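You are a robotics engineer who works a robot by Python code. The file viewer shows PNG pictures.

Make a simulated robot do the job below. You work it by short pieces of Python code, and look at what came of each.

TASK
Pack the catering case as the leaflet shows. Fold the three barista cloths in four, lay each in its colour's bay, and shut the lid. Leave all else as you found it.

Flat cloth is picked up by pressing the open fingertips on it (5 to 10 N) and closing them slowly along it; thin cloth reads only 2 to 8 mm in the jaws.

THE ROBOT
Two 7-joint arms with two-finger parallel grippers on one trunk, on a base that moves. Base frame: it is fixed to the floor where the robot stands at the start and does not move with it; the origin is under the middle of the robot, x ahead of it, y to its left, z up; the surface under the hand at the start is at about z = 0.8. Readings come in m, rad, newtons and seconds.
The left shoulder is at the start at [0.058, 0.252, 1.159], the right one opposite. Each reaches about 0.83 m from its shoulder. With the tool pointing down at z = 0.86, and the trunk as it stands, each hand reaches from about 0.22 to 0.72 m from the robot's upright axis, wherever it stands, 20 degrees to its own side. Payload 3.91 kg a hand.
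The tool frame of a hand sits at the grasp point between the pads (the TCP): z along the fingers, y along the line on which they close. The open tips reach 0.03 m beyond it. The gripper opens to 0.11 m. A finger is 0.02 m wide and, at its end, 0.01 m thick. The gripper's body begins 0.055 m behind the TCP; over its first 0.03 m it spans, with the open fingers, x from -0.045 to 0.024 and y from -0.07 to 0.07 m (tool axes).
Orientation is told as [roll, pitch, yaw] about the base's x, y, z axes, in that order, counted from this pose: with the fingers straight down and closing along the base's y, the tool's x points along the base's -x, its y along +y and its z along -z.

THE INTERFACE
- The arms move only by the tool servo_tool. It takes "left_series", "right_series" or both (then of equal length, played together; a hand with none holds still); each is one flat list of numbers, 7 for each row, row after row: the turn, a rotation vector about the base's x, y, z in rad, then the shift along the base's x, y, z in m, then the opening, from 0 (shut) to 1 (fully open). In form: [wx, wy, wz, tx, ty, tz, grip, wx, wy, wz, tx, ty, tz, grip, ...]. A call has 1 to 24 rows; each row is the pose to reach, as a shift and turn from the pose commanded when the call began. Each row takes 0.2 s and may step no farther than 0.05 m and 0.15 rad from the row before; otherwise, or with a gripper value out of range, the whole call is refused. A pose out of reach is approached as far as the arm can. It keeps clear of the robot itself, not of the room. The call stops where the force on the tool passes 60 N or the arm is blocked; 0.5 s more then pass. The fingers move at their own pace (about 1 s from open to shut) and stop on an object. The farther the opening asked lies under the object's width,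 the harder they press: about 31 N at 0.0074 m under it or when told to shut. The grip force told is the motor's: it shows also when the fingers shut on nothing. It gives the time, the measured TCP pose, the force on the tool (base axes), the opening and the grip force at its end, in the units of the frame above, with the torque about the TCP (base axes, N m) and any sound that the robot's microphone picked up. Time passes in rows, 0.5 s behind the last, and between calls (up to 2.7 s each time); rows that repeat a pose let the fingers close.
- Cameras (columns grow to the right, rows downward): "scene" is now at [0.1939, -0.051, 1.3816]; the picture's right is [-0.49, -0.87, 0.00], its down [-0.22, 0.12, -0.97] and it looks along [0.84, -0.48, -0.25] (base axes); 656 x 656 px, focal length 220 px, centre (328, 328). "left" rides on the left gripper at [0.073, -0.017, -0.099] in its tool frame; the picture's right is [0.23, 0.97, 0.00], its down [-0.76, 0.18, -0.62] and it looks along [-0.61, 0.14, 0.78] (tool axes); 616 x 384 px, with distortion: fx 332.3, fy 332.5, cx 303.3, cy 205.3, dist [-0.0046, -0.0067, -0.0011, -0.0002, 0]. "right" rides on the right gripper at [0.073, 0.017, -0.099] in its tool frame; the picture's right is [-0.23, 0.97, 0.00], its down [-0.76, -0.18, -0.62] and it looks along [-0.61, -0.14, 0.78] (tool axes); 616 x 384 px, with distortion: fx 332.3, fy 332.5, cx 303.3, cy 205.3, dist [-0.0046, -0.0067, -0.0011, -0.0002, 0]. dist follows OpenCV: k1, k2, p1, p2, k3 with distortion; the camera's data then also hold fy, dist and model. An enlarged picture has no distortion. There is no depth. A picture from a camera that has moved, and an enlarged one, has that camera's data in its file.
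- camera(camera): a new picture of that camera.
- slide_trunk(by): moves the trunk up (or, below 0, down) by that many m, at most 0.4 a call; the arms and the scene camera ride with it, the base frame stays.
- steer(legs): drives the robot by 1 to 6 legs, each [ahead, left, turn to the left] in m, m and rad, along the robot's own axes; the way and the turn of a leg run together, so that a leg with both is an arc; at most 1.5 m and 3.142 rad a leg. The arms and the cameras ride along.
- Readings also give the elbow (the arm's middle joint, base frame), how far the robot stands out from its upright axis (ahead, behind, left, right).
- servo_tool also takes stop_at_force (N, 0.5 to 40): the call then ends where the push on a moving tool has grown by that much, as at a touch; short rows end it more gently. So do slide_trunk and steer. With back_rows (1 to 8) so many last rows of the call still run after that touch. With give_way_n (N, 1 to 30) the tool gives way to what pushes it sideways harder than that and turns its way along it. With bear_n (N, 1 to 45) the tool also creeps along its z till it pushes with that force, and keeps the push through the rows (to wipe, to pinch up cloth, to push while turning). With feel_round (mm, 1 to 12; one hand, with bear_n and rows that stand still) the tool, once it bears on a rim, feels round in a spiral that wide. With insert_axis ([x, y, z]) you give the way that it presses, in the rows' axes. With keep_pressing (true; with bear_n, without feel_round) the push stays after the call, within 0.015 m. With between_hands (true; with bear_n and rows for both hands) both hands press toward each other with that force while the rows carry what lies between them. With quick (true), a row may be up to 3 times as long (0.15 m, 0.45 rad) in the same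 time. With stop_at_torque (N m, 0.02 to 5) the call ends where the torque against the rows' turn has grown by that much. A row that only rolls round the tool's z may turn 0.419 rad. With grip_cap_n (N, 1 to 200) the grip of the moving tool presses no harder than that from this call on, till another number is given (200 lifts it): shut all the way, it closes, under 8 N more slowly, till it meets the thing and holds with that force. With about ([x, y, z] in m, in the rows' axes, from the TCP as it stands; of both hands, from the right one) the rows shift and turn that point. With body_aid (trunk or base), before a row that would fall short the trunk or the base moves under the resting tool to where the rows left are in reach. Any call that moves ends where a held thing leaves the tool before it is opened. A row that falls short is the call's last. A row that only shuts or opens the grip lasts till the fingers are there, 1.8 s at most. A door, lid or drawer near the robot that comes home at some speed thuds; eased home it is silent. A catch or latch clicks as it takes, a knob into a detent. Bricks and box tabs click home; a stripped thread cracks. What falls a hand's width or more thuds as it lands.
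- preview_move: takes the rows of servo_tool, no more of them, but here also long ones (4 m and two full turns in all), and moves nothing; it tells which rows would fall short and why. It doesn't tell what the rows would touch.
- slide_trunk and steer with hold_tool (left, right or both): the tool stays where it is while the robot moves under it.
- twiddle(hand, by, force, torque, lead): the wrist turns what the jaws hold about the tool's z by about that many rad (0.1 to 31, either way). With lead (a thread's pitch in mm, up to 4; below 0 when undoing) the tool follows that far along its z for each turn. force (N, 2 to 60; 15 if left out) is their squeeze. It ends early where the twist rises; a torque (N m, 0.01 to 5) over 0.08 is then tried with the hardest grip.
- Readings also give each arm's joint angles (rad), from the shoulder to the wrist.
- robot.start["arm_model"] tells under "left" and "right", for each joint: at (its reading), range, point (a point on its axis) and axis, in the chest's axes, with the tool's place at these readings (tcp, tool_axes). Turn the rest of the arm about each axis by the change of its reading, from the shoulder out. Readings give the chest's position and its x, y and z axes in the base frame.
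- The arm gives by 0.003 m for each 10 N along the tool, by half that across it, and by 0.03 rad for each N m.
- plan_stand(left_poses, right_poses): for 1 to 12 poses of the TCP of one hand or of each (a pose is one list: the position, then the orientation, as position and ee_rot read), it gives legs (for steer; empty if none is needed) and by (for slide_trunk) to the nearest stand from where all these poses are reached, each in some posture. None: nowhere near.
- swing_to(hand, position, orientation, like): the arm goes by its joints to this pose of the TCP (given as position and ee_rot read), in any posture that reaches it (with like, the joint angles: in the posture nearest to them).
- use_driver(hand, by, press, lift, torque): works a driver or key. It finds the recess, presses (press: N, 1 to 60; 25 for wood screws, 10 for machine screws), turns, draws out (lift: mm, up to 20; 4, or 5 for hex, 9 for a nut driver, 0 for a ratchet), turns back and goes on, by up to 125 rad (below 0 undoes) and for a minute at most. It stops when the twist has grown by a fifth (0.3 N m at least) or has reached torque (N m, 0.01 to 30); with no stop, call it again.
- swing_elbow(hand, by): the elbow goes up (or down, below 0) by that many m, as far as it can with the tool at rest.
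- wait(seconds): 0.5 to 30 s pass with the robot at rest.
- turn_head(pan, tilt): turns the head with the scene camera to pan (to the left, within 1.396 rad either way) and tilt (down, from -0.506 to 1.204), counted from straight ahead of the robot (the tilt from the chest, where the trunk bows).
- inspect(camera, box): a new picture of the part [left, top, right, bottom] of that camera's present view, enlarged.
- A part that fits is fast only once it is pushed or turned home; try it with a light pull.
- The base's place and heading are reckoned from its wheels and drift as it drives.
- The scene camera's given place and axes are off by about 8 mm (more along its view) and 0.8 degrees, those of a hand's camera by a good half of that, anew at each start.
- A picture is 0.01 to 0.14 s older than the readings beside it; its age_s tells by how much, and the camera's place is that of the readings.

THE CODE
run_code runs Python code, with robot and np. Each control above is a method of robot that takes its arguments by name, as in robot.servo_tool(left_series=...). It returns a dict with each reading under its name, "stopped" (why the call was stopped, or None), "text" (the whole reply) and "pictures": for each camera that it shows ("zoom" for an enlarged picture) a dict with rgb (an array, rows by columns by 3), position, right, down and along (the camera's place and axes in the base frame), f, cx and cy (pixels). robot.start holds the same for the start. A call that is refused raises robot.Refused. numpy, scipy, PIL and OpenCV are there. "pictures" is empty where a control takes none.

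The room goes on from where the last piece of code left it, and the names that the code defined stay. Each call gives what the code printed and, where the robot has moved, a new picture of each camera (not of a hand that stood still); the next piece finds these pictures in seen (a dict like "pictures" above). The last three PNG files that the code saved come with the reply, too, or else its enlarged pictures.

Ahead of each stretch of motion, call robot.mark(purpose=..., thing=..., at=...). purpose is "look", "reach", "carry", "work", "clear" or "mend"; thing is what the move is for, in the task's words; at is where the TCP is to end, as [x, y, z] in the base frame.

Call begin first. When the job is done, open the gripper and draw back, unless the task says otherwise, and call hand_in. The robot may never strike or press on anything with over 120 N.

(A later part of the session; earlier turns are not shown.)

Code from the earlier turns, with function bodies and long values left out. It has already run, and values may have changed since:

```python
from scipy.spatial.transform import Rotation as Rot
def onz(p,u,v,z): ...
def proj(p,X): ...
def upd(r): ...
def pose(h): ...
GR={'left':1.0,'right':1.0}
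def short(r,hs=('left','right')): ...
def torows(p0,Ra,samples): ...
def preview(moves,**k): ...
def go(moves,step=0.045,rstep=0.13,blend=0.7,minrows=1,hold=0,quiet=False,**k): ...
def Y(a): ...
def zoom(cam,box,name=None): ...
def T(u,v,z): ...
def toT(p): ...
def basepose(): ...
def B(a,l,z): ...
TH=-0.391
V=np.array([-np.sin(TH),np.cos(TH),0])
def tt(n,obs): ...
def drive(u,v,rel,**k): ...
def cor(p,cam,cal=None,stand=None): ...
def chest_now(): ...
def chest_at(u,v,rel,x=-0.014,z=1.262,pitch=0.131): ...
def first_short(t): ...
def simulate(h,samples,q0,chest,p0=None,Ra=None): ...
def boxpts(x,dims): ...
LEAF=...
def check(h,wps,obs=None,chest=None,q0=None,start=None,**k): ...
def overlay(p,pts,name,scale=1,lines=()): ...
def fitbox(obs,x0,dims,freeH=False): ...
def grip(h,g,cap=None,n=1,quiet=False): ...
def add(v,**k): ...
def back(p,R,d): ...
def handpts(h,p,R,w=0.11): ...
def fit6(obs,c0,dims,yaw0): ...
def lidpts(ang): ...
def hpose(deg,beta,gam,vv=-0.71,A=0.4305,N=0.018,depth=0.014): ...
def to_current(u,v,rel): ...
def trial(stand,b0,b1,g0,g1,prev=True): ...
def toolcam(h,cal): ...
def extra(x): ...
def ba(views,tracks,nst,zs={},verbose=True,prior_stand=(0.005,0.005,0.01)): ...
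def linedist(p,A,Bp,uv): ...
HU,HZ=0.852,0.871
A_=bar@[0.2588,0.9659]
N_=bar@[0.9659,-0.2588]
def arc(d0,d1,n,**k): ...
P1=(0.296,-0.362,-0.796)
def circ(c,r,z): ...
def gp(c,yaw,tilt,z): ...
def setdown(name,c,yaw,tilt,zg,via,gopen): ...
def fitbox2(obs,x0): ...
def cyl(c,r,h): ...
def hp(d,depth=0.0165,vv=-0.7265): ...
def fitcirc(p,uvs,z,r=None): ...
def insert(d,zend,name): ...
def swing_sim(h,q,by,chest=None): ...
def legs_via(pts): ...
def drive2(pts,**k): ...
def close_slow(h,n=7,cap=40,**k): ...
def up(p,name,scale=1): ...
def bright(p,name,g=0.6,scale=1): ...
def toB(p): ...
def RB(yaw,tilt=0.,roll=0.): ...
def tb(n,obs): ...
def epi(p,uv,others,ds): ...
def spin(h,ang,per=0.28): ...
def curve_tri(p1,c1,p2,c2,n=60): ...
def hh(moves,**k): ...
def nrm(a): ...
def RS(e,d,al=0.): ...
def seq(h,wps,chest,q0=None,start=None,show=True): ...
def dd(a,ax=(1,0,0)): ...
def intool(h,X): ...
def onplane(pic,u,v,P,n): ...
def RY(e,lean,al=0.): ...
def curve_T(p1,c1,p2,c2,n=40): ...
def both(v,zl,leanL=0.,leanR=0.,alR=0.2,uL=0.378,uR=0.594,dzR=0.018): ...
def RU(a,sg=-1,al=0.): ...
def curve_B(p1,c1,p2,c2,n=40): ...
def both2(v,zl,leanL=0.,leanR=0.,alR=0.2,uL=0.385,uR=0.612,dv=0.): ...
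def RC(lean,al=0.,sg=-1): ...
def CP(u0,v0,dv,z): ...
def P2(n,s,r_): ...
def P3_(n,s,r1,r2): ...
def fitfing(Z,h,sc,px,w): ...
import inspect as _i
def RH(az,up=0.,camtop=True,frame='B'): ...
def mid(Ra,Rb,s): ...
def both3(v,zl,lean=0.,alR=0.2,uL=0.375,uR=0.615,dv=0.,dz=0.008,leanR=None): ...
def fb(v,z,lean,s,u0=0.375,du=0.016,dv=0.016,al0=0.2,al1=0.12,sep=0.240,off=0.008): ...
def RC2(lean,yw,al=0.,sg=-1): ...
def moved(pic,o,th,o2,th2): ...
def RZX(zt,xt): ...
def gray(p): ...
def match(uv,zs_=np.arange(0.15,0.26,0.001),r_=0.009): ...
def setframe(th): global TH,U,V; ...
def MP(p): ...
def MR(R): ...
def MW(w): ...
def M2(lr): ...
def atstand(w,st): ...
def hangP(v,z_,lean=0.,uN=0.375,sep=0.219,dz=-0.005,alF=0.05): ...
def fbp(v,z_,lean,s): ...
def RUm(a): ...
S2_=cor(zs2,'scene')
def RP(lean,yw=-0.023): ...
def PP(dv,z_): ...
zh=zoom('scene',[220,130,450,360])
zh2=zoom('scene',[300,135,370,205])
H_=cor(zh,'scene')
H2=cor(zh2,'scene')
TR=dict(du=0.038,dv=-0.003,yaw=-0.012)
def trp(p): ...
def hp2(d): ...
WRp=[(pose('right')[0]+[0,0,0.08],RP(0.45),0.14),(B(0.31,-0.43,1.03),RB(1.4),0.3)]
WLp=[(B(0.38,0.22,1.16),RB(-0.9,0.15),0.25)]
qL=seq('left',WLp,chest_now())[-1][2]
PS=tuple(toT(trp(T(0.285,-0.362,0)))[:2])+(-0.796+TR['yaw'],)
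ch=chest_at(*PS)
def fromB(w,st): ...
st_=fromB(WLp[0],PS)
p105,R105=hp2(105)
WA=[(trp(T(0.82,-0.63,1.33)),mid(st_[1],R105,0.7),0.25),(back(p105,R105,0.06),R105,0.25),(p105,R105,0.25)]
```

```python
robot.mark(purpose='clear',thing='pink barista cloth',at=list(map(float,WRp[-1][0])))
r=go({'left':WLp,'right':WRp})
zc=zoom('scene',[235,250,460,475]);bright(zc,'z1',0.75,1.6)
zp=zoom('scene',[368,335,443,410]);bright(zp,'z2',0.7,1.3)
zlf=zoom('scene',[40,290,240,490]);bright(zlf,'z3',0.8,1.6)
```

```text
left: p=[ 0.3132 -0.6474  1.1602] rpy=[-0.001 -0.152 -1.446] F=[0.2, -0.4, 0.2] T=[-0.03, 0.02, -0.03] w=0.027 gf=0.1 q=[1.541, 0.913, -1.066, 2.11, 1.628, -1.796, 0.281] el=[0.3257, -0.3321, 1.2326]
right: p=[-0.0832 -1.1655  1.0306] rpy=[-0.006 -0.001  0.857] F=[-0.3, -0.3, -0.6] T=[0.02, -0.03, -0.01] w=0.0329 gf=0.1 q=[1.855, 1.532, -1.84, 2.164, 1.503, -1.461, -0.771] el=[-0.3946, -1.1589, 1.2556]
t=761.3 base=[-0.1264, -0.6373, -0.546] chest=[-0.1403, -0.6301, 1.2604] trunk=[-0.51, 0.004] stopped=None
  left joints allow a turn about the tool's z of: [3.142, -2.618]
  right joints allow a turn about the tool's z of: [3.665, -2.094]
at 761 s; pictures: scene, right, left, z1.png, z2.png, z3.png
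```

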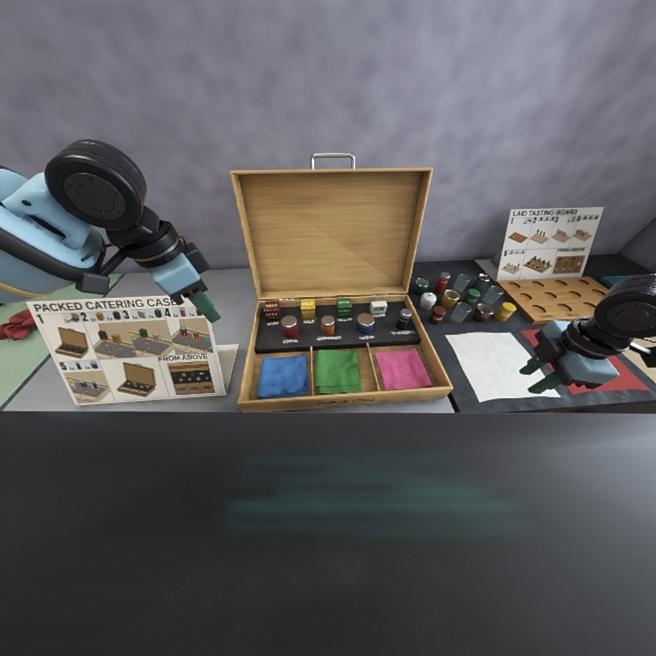

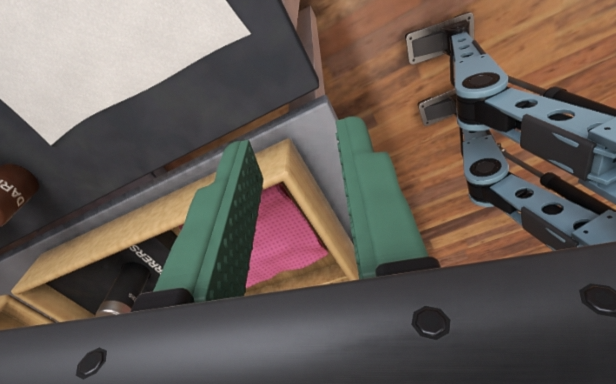

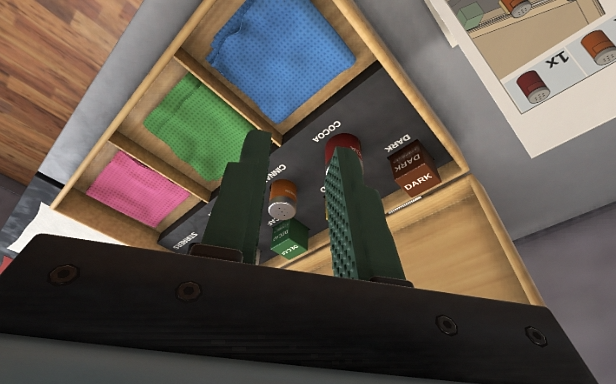

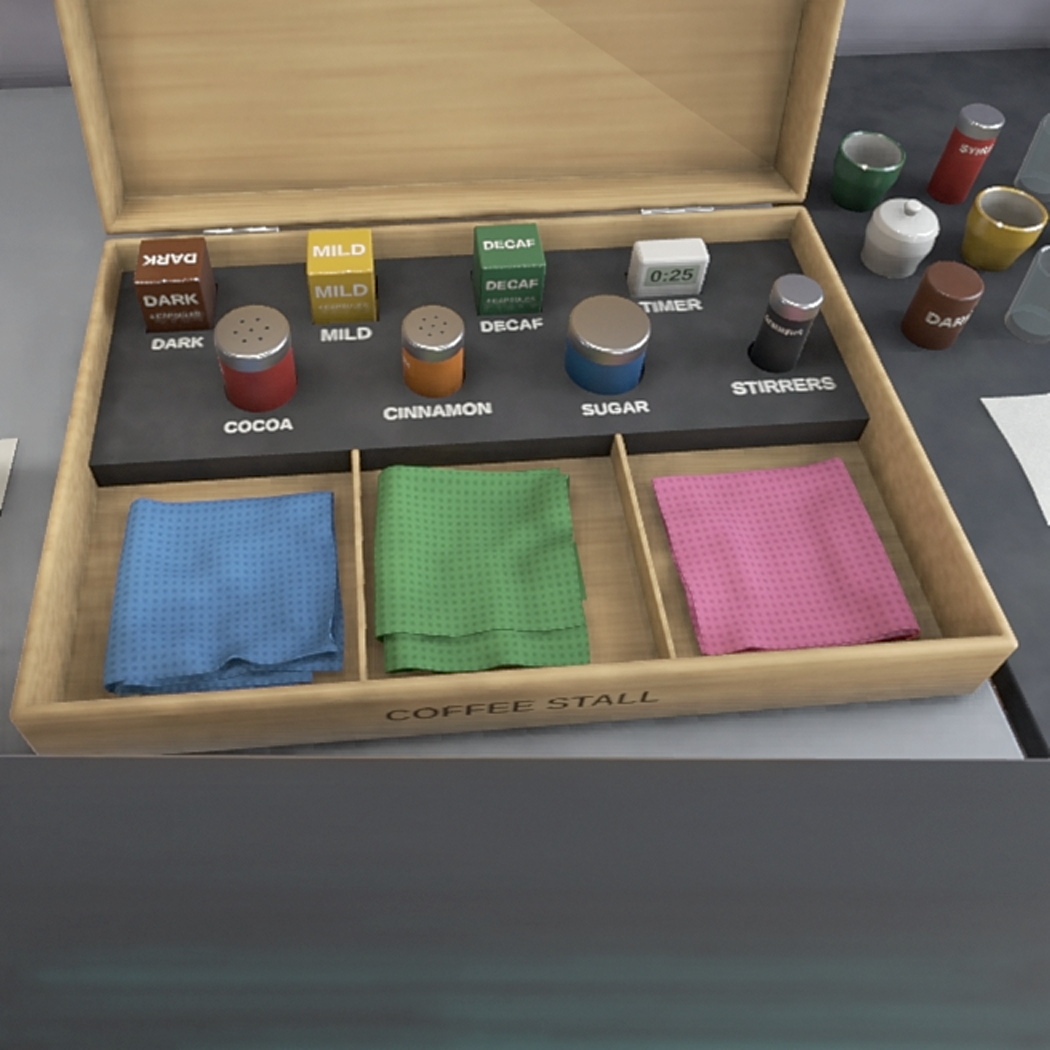

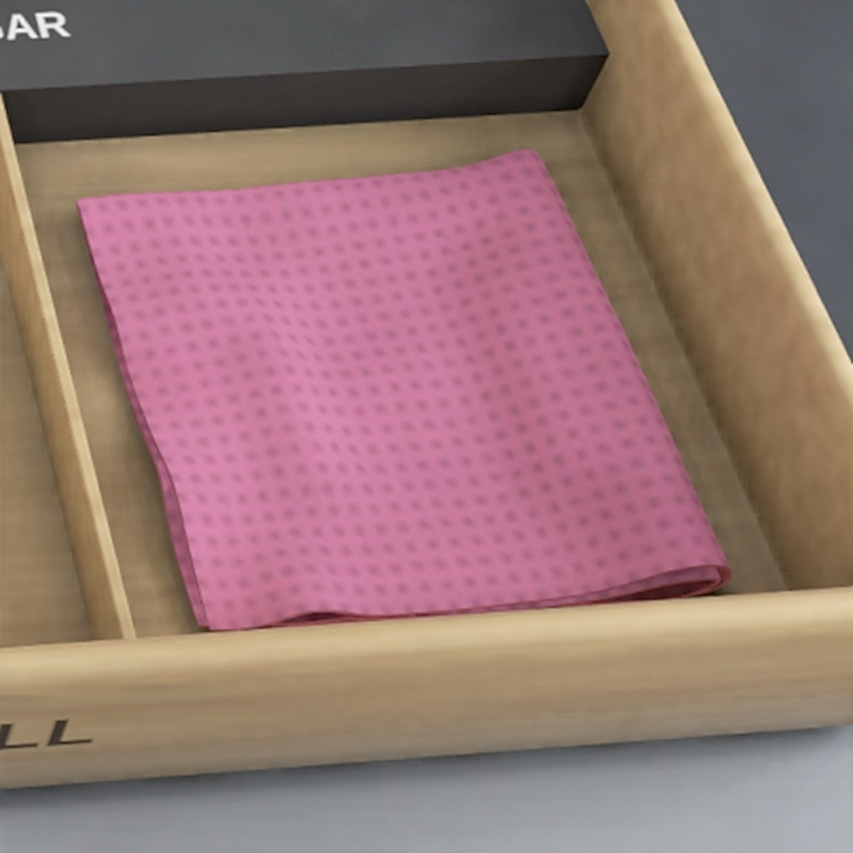

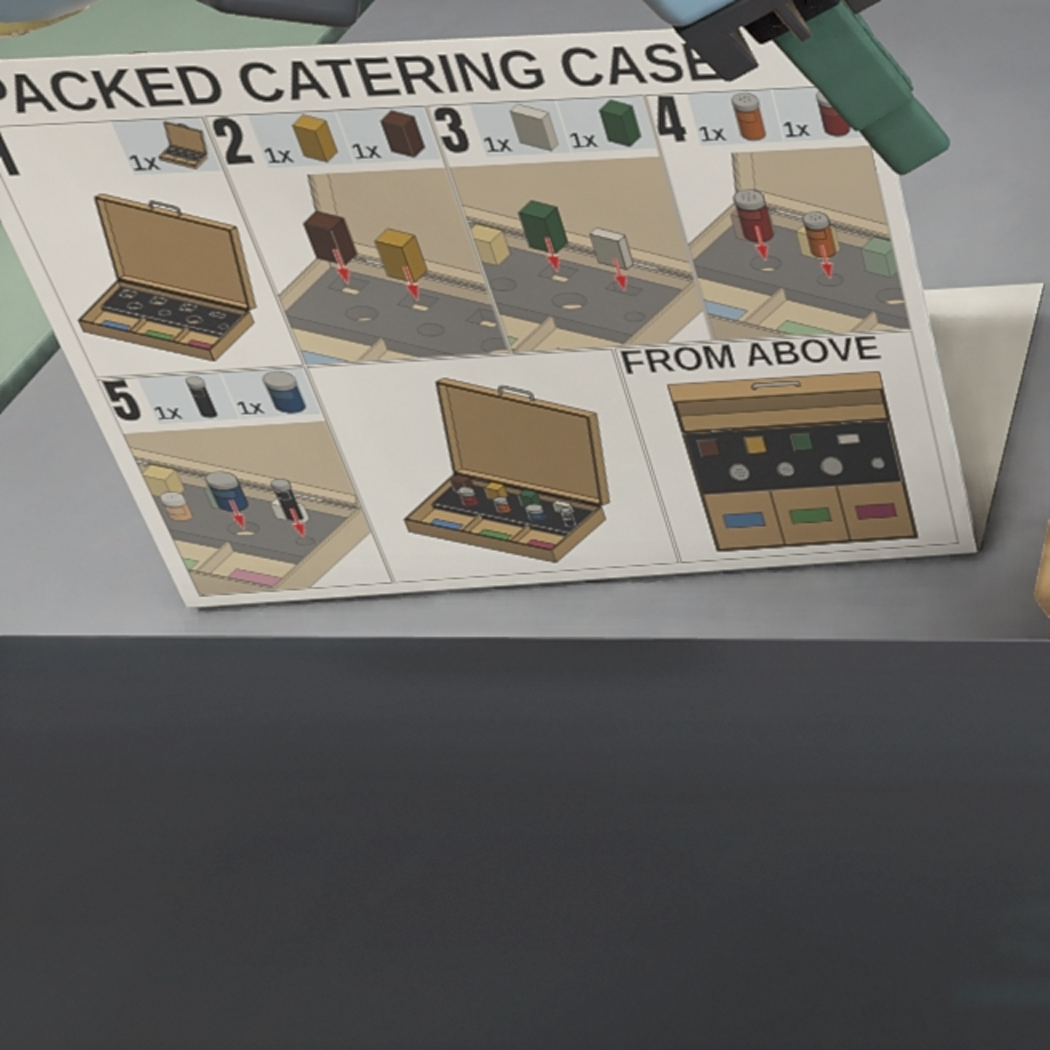

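```python
Sprev=cor(zoom('scene',[220,130,450,360]),'scene')
robot.mark(purpose='reach',thing='lid',at=list(map(float,st_[0])))
r=drive(*PS)
print(toT(pose('left')[0]),toT(np.array(r['left_elbow'])),toT(pose('right')[0]))
```

```text
left: p=[ 0.4658 -0.7606  1.1599] rpy=[-0.001 -0.152 -2.159] F=[0.0, -0.4, -0.1] T=[-0.01, -0.03, 0.0] w=0.027 gf=0.1 q=[1.541, 0.913, -1.065, 2.112, 1.63, -1.796, 0.281] el=[0.6799, -0.5318, 1.2327]
right: p=[-0.1736 -0.8922  1.0303] rpy=[-0.006 -0.003  0.144] F=[0.1, -0.3, -0.1] T=[0.03, -0.01, -0.01] w=0.0329 gf=0.1 q=[1.855, 1.532, -1.84, 2.164, 1.503, -1.461, -0.771] el=[-0.4032, -0.6925, 1.2546]
t=764.8 base=[0.1389, -0.4667, -1.265] chest=[0.1327, -0.4521, 1.2603] trunk=[-0.51, 0.004] stopped=None
leg [ 0.03   0.322 -0.711] dt 3.5 base uv [ 0.3277 -0.3601  0.    ] rel -0.8159999999999998
[ 0.7498 -0.483   1.1599] [ 0.8433 -0.184   1.2327] [ 0.2309 -0.8791  1.0303]
at 765 s; pictures: scene, right, left, 990_zoom.png
```

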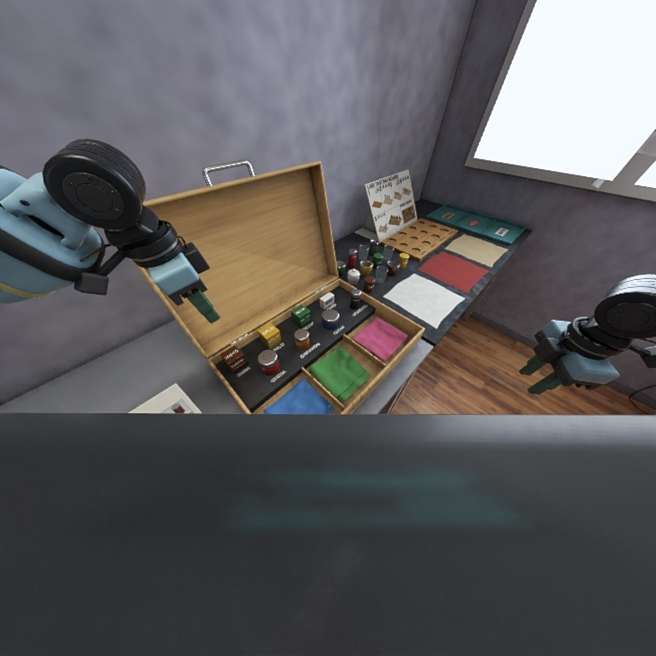

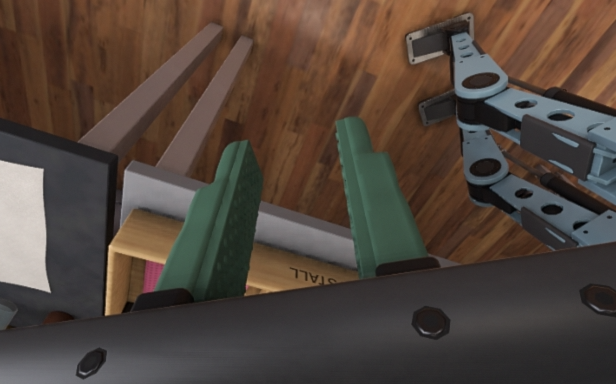

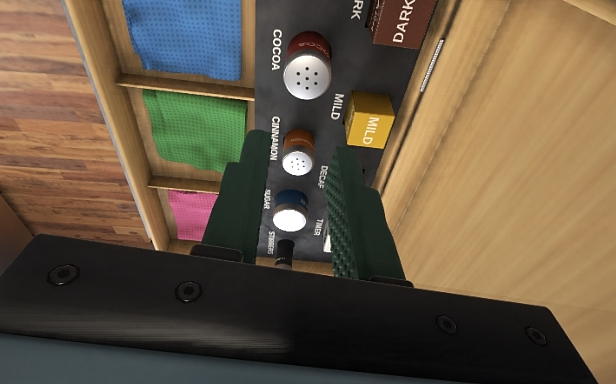

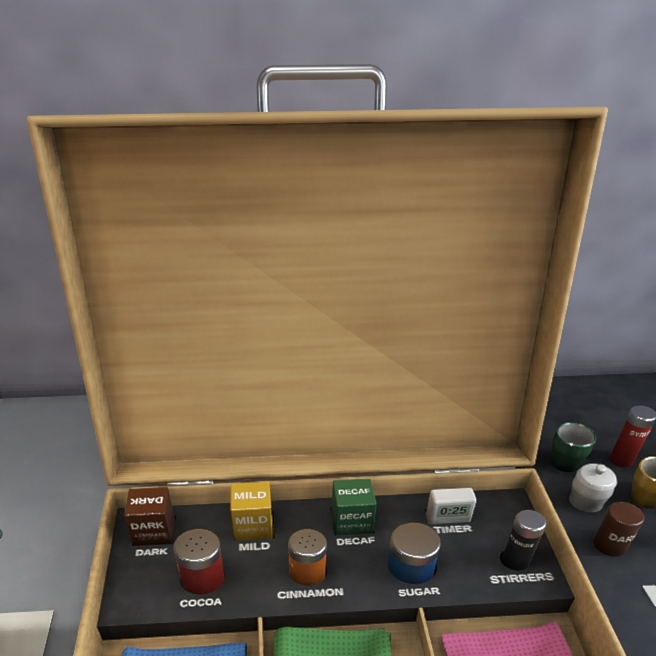

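```python
zh=zoom('scene',[190,140,270,220]);bright(zh,'z1',0.7)
zk=zoom('scene',[195,220,435,460]);bright(zk,'z2',0.7,1.6)
zl=zoom('left',[60,0,500,280]);bright(zl,'z3',0.6,2)
```

```text
at 765 s; pictures: z1.png, z2.png, z3.png
```

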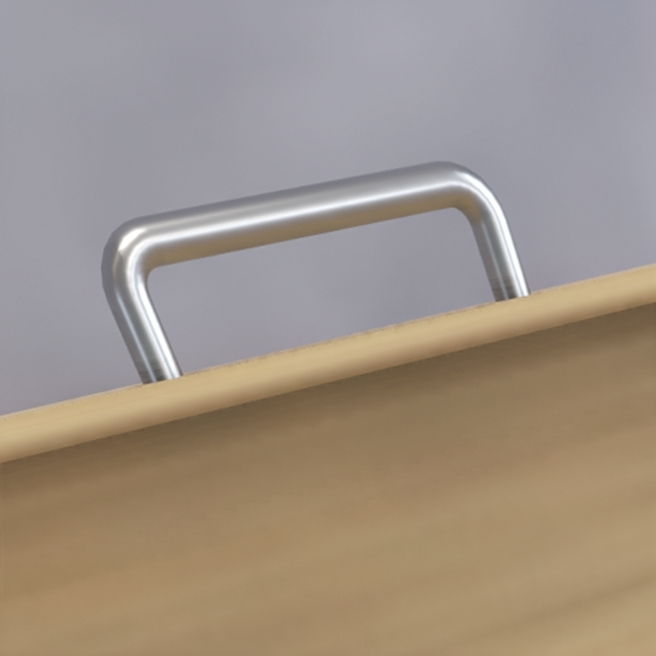

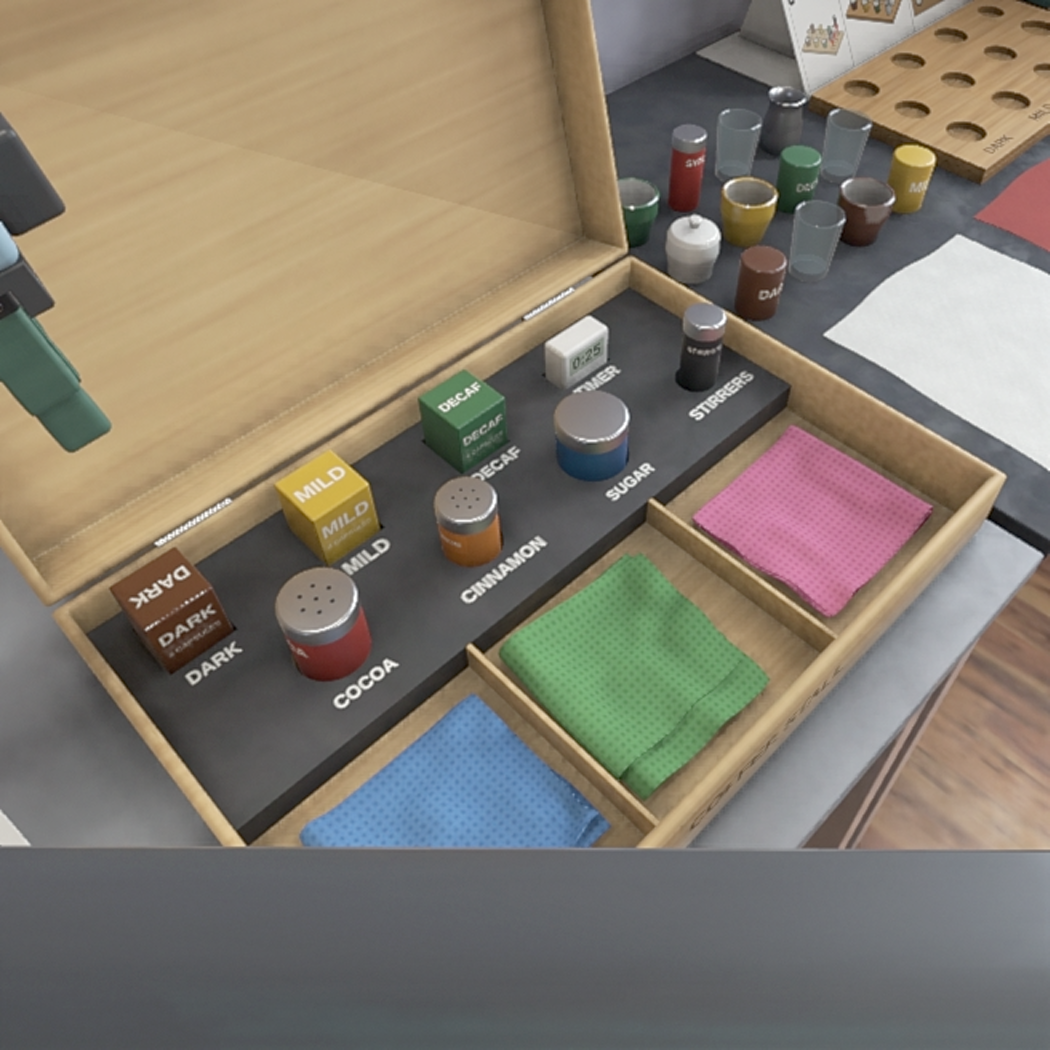

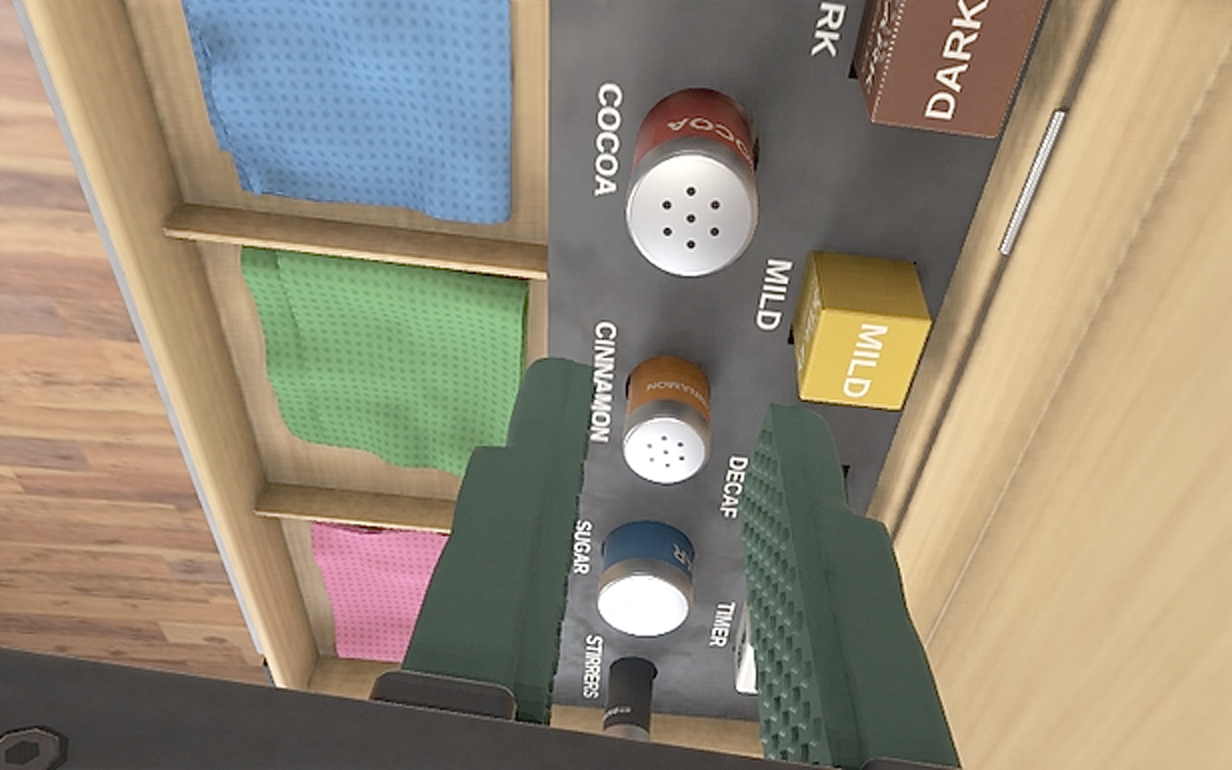

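```python
H_=cor(zh,'scene');K_=cor(zk,'scene');L_=cor(zl,'left')
for uv in [(122,246),(300,212),(470,180)]: print('bar',toT(onz(H_,*uv,1.281)))
for n,uv,z_ in [('hingeL a',(156,544),0.871),('hingeL b',(232,501),0.871),('hingeR a',(524,318),0.871),('hingeR b',(574,290),0.871),('front R outer',(1006,477),0.873),('back R outer',(632,257),0.873),('back L outer',(52,610),0.873),('front outer',(700,805),0.873)]:
    print(n,toT(onz(K_,uv[0]/1.6,uv[1]/1.6,z_)))
tt('hingeL a',[(K_,156/1.6,544/1.6),(L_,1061/2,111/2)]);tt('hingeL b',[(K_,232/1.6,501/1.6),(L_,1003/2,253/2)])
for uv in [(1061,111),(1003,253)]: print('L hinge',toT(onz(L_,uv[0]/2,uv[1]/2,0.873)))
for uv in [(18,0),(275,685)]: print('L front outer',toT(onz(L_,uv[0]/2,uv[1]/2,0.873)))
print('model bar',toT(hp2(105)[0]+0.0165*hp2(105)[1][:,2]),'hinge',toT(trp(T(0.852,-0.545,0.871))),toT(trp(T(0.852,-0.91,0.871))))
```

```text
bar [ 1.0308 -0.6768  1.281 ]
bar [ 1.028  -0.7321  1.281 ]
bar [ 1.0246 -0.7897  1.281 ]
hingeL a [ 0.895  -0.5166  0.871 ]
hingeL b [ 0.8901 -0.5769  0.871 ]
hingeR a [ 0.8848 -0.8764  0.871 ]
hingeR b [ 0.8802 -0.9364  0.871 ]
front R outer [ 0.4813 -0.9984  0.873 ]
back R outer [ 0.8733 -1.0092  0.873 ]
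back L outer [ 0.8937 -0.4382  0.873 ]
front outer [ 0.4895 -0.6365  0.873 ]
hingeL a [ 0.8938 -0.5174  0.8731] [array([ 0.6, -1. ]), array([-0. , -1.8])]
hingeL b [ 0.8937 -0.579   0.8684] [array([ 0.4, -1.2]), array([-0.3, -1.7])]
L hinge [ 0.8944 -0.5188  0.873 ]
L hinge [ 0.8927 -0.5783  0.873 ]
L front outer [ 0.5006 -0.5193  0.873 ]
L front outer [ 0.4915 -0.9572  0.873 ]
model bar [ 1.0272 -0.7312  1.2807] hinge [ 0.8922 -0.548   0.871 ] [ 0.8878 -0.913   0.871 ]
at 765 s; pictures: none, as the robot has not moved
```

```python
p105,R105=hp2(105);pl,Rl=pose('left')
WA=[(trp(T(0.82,-0.63,1.33)),mid(Rl,R105,0.7),0.25),(back(p105,R105,0.06),R105,0.25),(back(p105,R105,0.04),R105,0.25)]
t=preview({'left':WA})
if 'every row' in t:
    robot.mark(purpose='reach',thing='lid',at=list(map(float,p105)))
    r=go({'left':WA},step=0.04)
    zl=zoom('left',[170,20,450,260]);bright(zl,'z1',0.7,2)
    L_=cor(zl,'left');Xb=p105+0.0165*R105[:,2]
    print([np.round(proj(L_,Xb+s*V)*2) for s in(-0.03,0,0.03)],toT(np.array(r['left_elbow'])))
```

```text
10 rows: every row is in reach
left: p=[ 0.6064 -1.0665  1.3254] rpy=[ 0.529 -0.526 -2.335] F=[0.0, -0.2, 0.3] T=[0.02, 0.02, -0.02] w=0.027 gf=0.1 q=[1.904, 0.354, -1.091, 0.688, 1.185, -1.328, -0.635] el=[0.5576, -0.6684, 1.3333]
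t=767.7 base=[0.1392, -0.4666, -1.265] chest=[0.1341, -0.4527, 1.2589] trunk=[-0.51, 0.004] stopped=None
  left joints allow a turn about the tool's z of: [2.269, -3.665]
[array([542., 431.]), array([564., 352.]), array([595., 240.])] [ 0.7925 -0.3601  1.3333]
at 768 s; pictures: scene, left, z1.png
```

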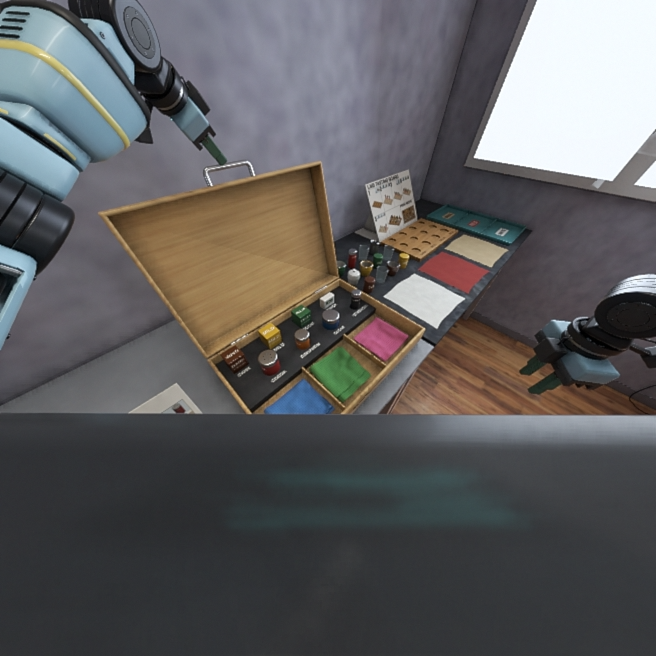

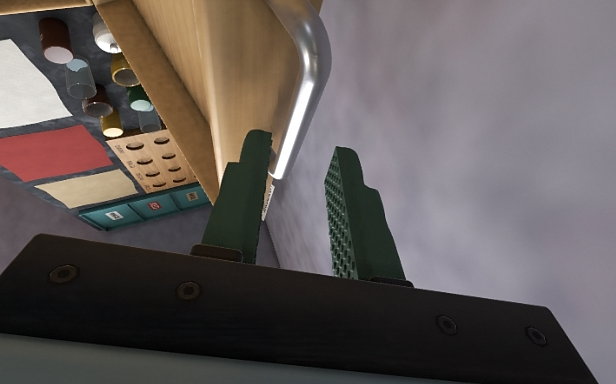

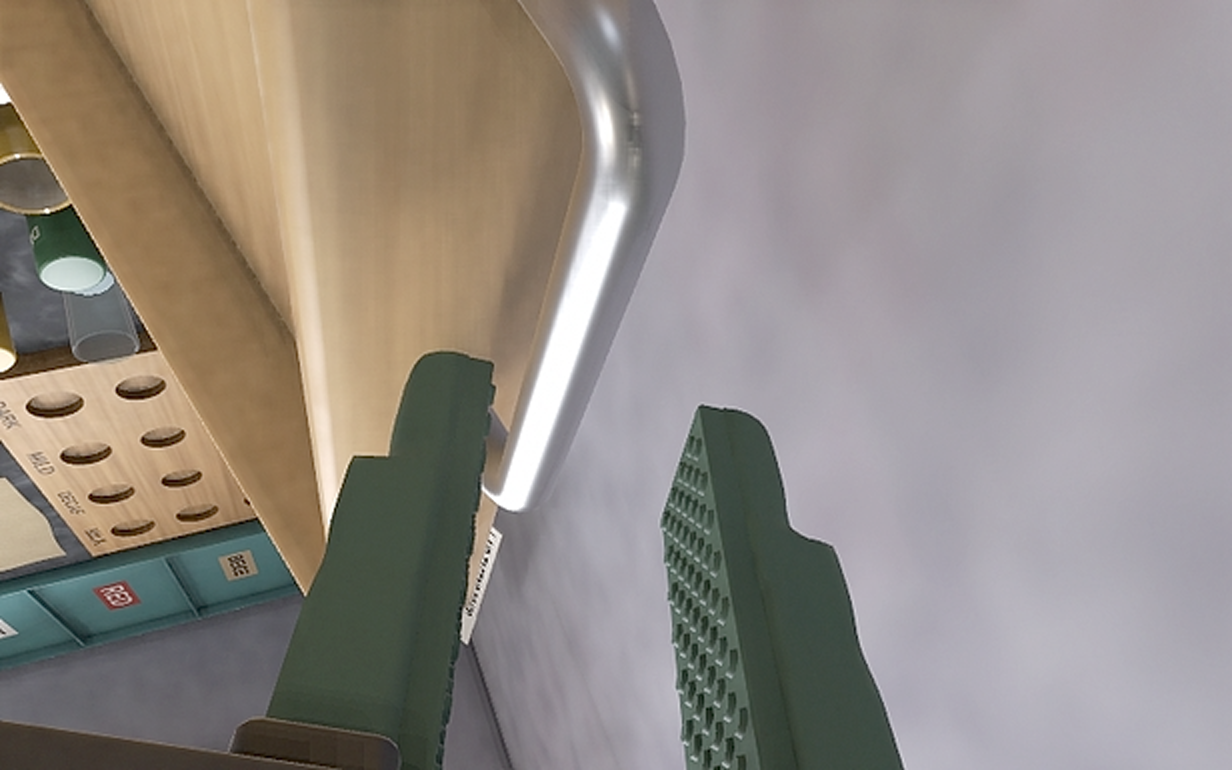

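```python
TR['du']+=0.001
p105,R105=hp2(105)
robot.mark(purpose='reach',thing='lid',at=list(map(float,p105)))
r=go({'left':[(p105,R105,0.25)]},step=0.014,quiet=True);print(r['stopped'],r['left_wrist_force'])
r=grip('left',0,cap=40)
```

```text
None [0.5, -0.5, -0.2]
left: p=[ 0.6071 -1.0937  1.2904] rpy=[ 0.525 -0.527 -2.332] F=[0.1, 0.2, 0.6] T=[0.08, -0.07, -0.21] w=0.0119 gf=30.9 q=[1.888, 0.241, -1.079, 0.454, 1.182, -1.229, -0.749] el=[0.5267, -0.6838, 1.3289]
t=769.6 base=[0.1392, -0.4667, -1.265] chest=[0.1334, -0.4521, 1.2598] trunk=[-0.51, 0.004] stopped=None
  left joints allow a turn about the tool's z of: [2.269, -3.665]
at 770 s; pictures: scene, left
```

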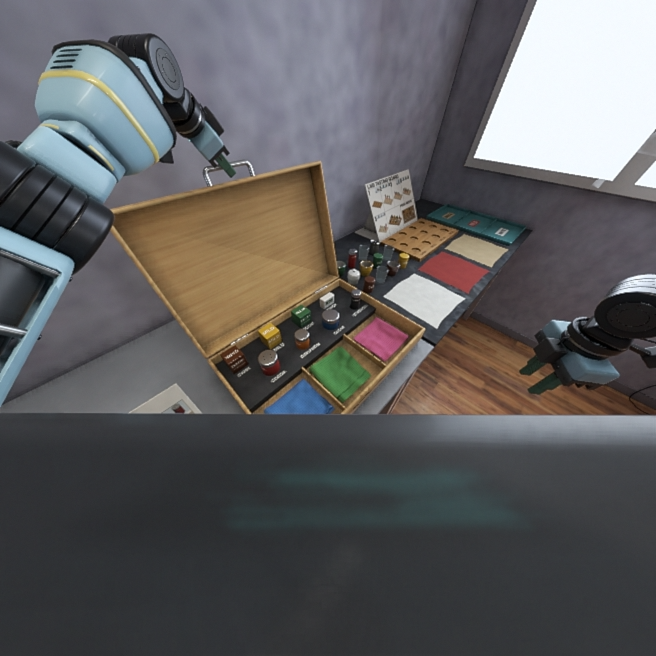

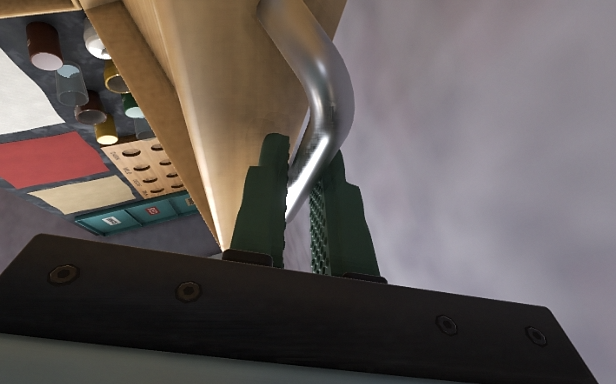

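```python
def arc2(d0,d1,n,**k):
    p0,Ra=pose('left');S=[(*hp2(d_),GR['left']) for d_ in np.linspace(d0,d1,n+1)[1:]]
    r=upd(robot.servo_tool(left_series=torows(p0,Ra,S),**k));short(r,['left']);print('F uvz',toT(np.array(r['left_wrist_force'])),'elbow',toT(np.array(r['left_elbow'])));return r
robot.mark(purpose='work',thing='lid',at=list(map(float,hp2(0)[0])))
r=arc2(105,60,14)
if not r['stopped'] and np.linalg.norm(r['left_wrist_force'])<14 and r['left_grip_width']>0.01 and r['left_elbow'][2]>1.22:
    r=arc2(60,20,12)
```

```text
left: p=[ 0.3154 -0.946   1.2716] rpy=[ 0.385 -0.434 -2.21 ] F=[2.8, 2.7, -6.8] T=[0.15, -0.21, 0.02] w=0.0118 gf=30.9 q=[1.822, 0.26, -1.178, 1.606, 1.162, -1.735, 0.374] el=[0.5349, -0.6881, 1.3036]
t=772.9 base=[0.1392, -0.4667, -1.265] chest=[0.1351, -0.4517, 1.259] trunk=[-0.51, 0.004] stopped=None
  left joints allow a turn about the tool's z of: [3.316, -2.793]
F uvz [ 1.3505  3.6478 -6.8   ] elbow [ 0.7806 -0.3877  1.3036]
left: p=[ 0.1329 -0.8542  1.0571] rpy=[ 0.268 -0.35  -2.13 ] F=[0.9, -1.0, -5.3] T=[-0.11, -0.06, 0.06] w=0.0118 gf=30.9 q=[1.567, -0.077, -1.532, 1.74, 1.002, -1.655, 0.955] el=[0.4256, -0.7196, 1.2133]
t=775.8 base=[0.1392, -0.4668, -1.265] chest=[0.1341, -0.4515, 1.2602] trunk=[-0.51, 0.004] stopped=None
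  left joints allow a turn about the tool's z of: [4.014, -2.443]
F uvz [ 1.2449 -0.5102 -5.3   ] elbow [ 0.6958 -0.4635  1.2133]
at 776 s; pictures: scene, left
```

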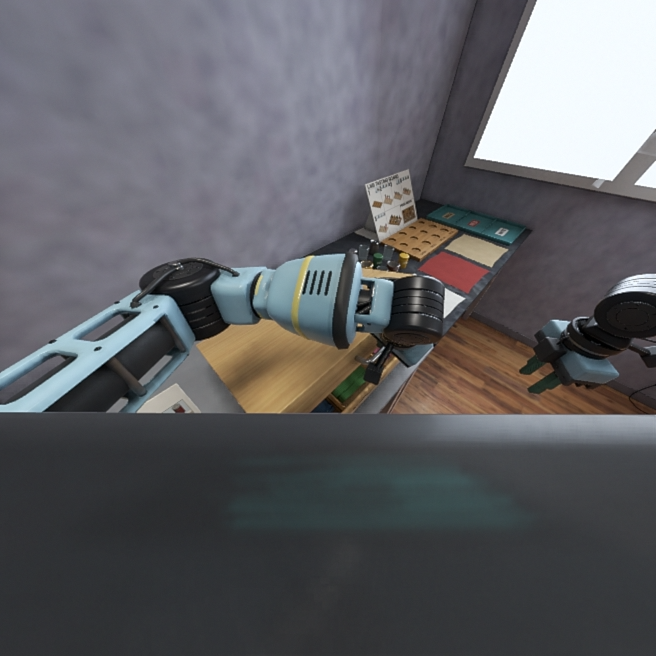

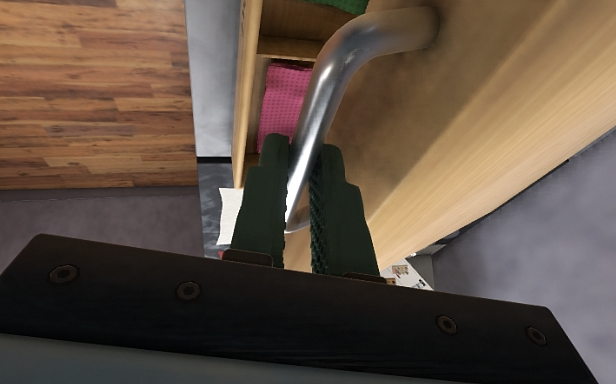

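```python
r=arc2(20,3,7)
if not r['stopped'] and np.linalg.norm(r['left_wrist_force'])<12:
    r=arc2(3,0.2,6,stop_at_force=4.5)
    print(toT(pose('left')[0]))
```

```text
left: p=[ 0.1036 -0.8404  0.936 ] rpy=[ 0.211 -0.298 -2.109] F=[-1.8, -1.1, -5.6] T=[-0.37, 0.12, 0.45] w=0.0118 gf=30.8 q=[1.374, -0.147, -1.702, 1.581, 0.871, -1.494, 0.977] el=[0.396, -0.7105, 1.1455]
t=778.2 base=[0.1392, -0.4667, -1.265] chest=[0.1334, -0.4524, 1.26] trunk=[-0.51, 0.004] stopped=None
  left joints allow a turn about the tool's z of: [3.316, -2.443]
F uvz [-1.1441 -1.7723 -5.6   ] elbow [ 0.6652 -0.4682  1.1455]
left: p=[ 0.1024 -0.8394  0.9215] rpy=[ 0.212 -0.298 -2.108] F=[-3.0, -1.6, -3.9] T=[-0.35, 0.08, 0.37] w=0.0114 gf=30.8 q=[1.347, -0.154, -1.721, 1.555, 0.846, -1.475, 0.976] el=[0.3969, -0.7068, 1.1388]
t=779.9 base=[0.1392, -0.4667, -1.265] chest=[0.1334, -0.4523, 1.26] trunk=[-0.511, 0.004] stopped=stopped in row 6 (left hand): the force on the tool changed by as much as was asked; the commanded pose now lies on the row's line, as far along as the tool got
  left joints allow a turn about the tool's z of: [3.142, -2.443]
  stopped in row 6 (left hand): the force on the tool changed by as much as was asked; the commanded pose now lies on the row's line, as far along as the tool got
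F uvz [-2.0081 -2.7436 -3.9   ] elbow [ 0.6644 -0.4645  1.1388]
[ 0.4566 -0.7118  0.9215]
at 780 s; pictures: scene, left
```

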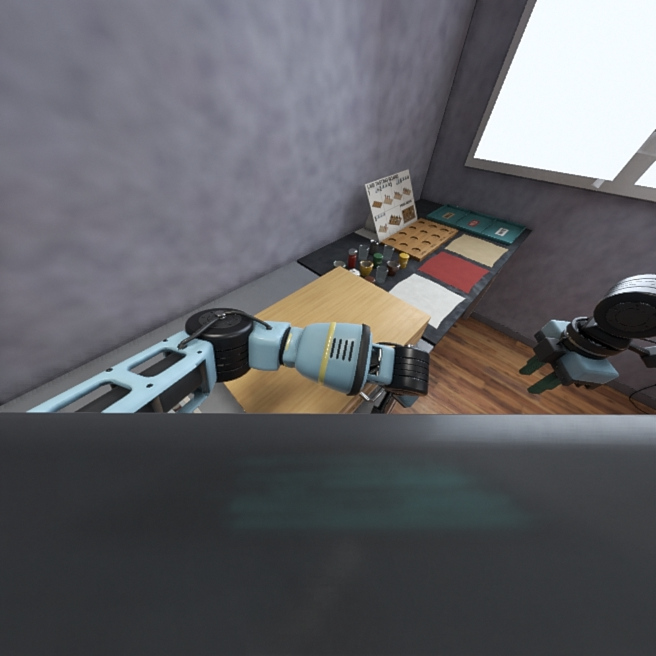

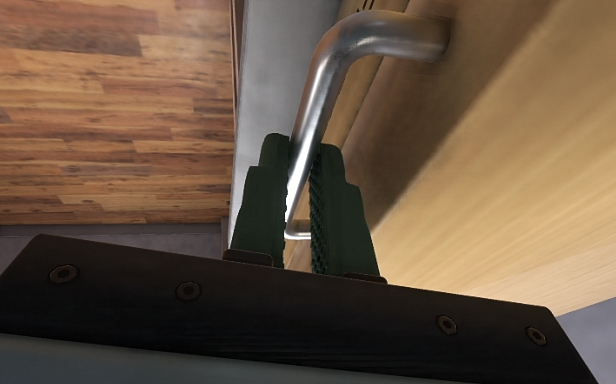

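```python
zr=zoom('right',[80,180,220,320]);bright(zr,'z1',0.6,2)
zs=zoom('scene',[395,295,455,355]);bright(zs,'z2',0.7)
```

```text
at 780 s; pictures: z1.png, z2.png
```

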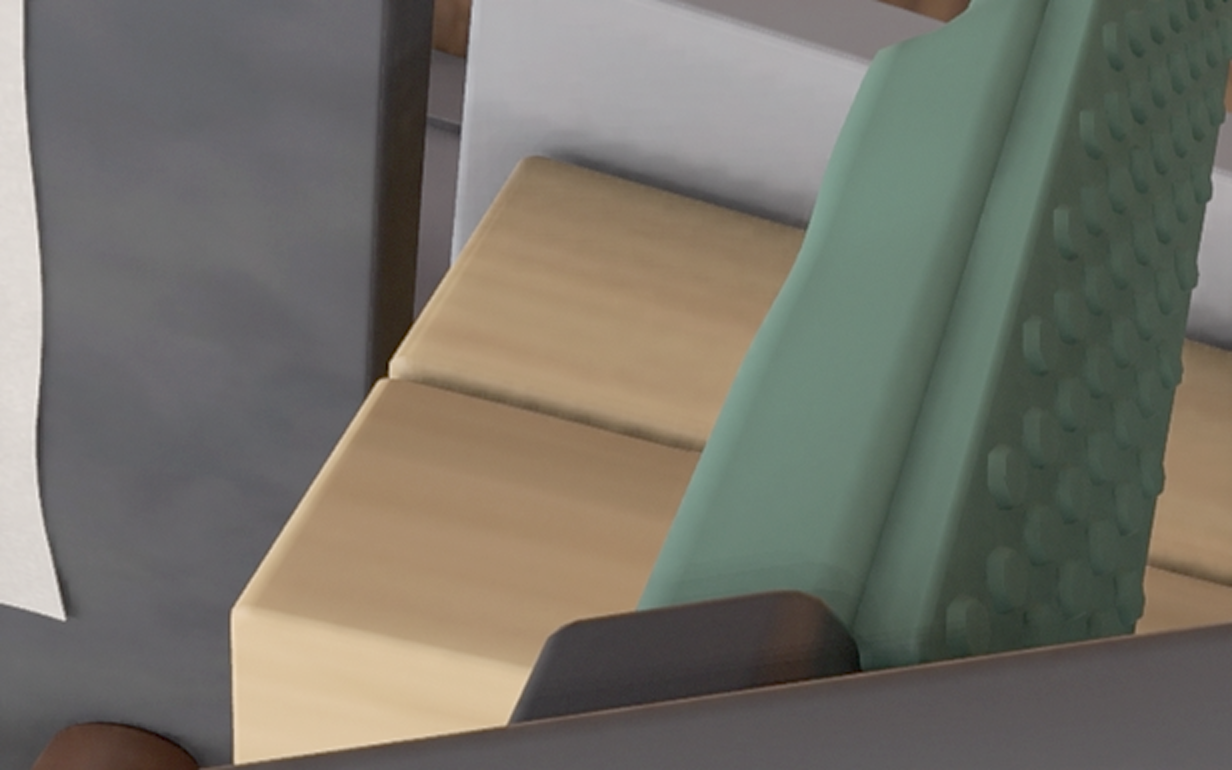

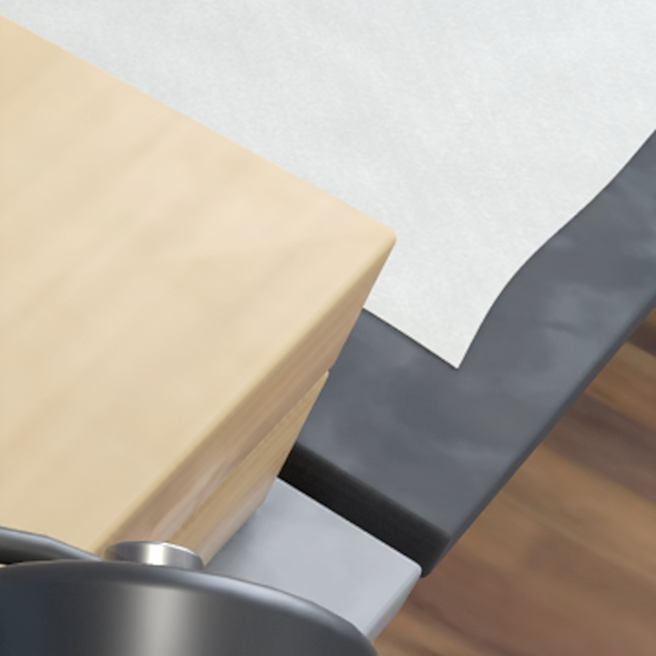

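```python
p,R=pose('left');p1=p+[0,0,-0.0025]
robot.mark(purpose='work',thing='lid',at=list(map(float,p1)))
r=go({'left':[(p1,R,0)]},minrows=2,quiet=True);print(r['stopped'],toT(np.array(r['left_wrist_force'])))
pe=T(0.41,-0.66,1.07)
robot.mark(purpose='clear',thing='lid',at=list(map(float,pe)))
r=go({'left':[(p1,R,0.24)]},minrows=2,quiet=True);print(r['stopped'],toT(np.array(r['left_wrist_force'])),r['left_grip_width'])
W=[(back(p1,R,0.06),R,0.26),(pe,R,0.8)]
r=go({'left':W},step=0.025)
print(toT(np.array(r['left_elbow'])))
zr=zoom('right',[80,180,220,320]);bright(zr,'z1',0.6,2)
zs=zoom('scene',[220,200,480,460]);bright(zs,'z2',0.7,1.4)
```

```text
None [-1.3677 -1.769   1.3   ]
None [ 0.6273  0.0803 -0.1   ] 0.0256
left: p=[ 0.0815 -0.7717  1.0711] rpy=[ 0.216 -0.303 -2.112] F=[0.4, -0.6, 0.3] T=[0.01, 0.0, 0.01] w=0.0882 gf=0.0 q=[1.609, -0.209, -1.538, 1.847, 1.131, -1.738, 1.19] el=[0.3861, -0.7275, 1.2268]
t=783.1 base=[0.1392, -0.4667, -1.265] chest=[0.1337, -0.452, 1.2599] trunk=[-0.511, 0.004] stopped=None
  left joints allow a turn about the tool's z of: [4.189, -1.92]
[ 0.6636 -0.4878  1.2268]
at 783 s; pictures: scene, left, z1.png, z2.png
```

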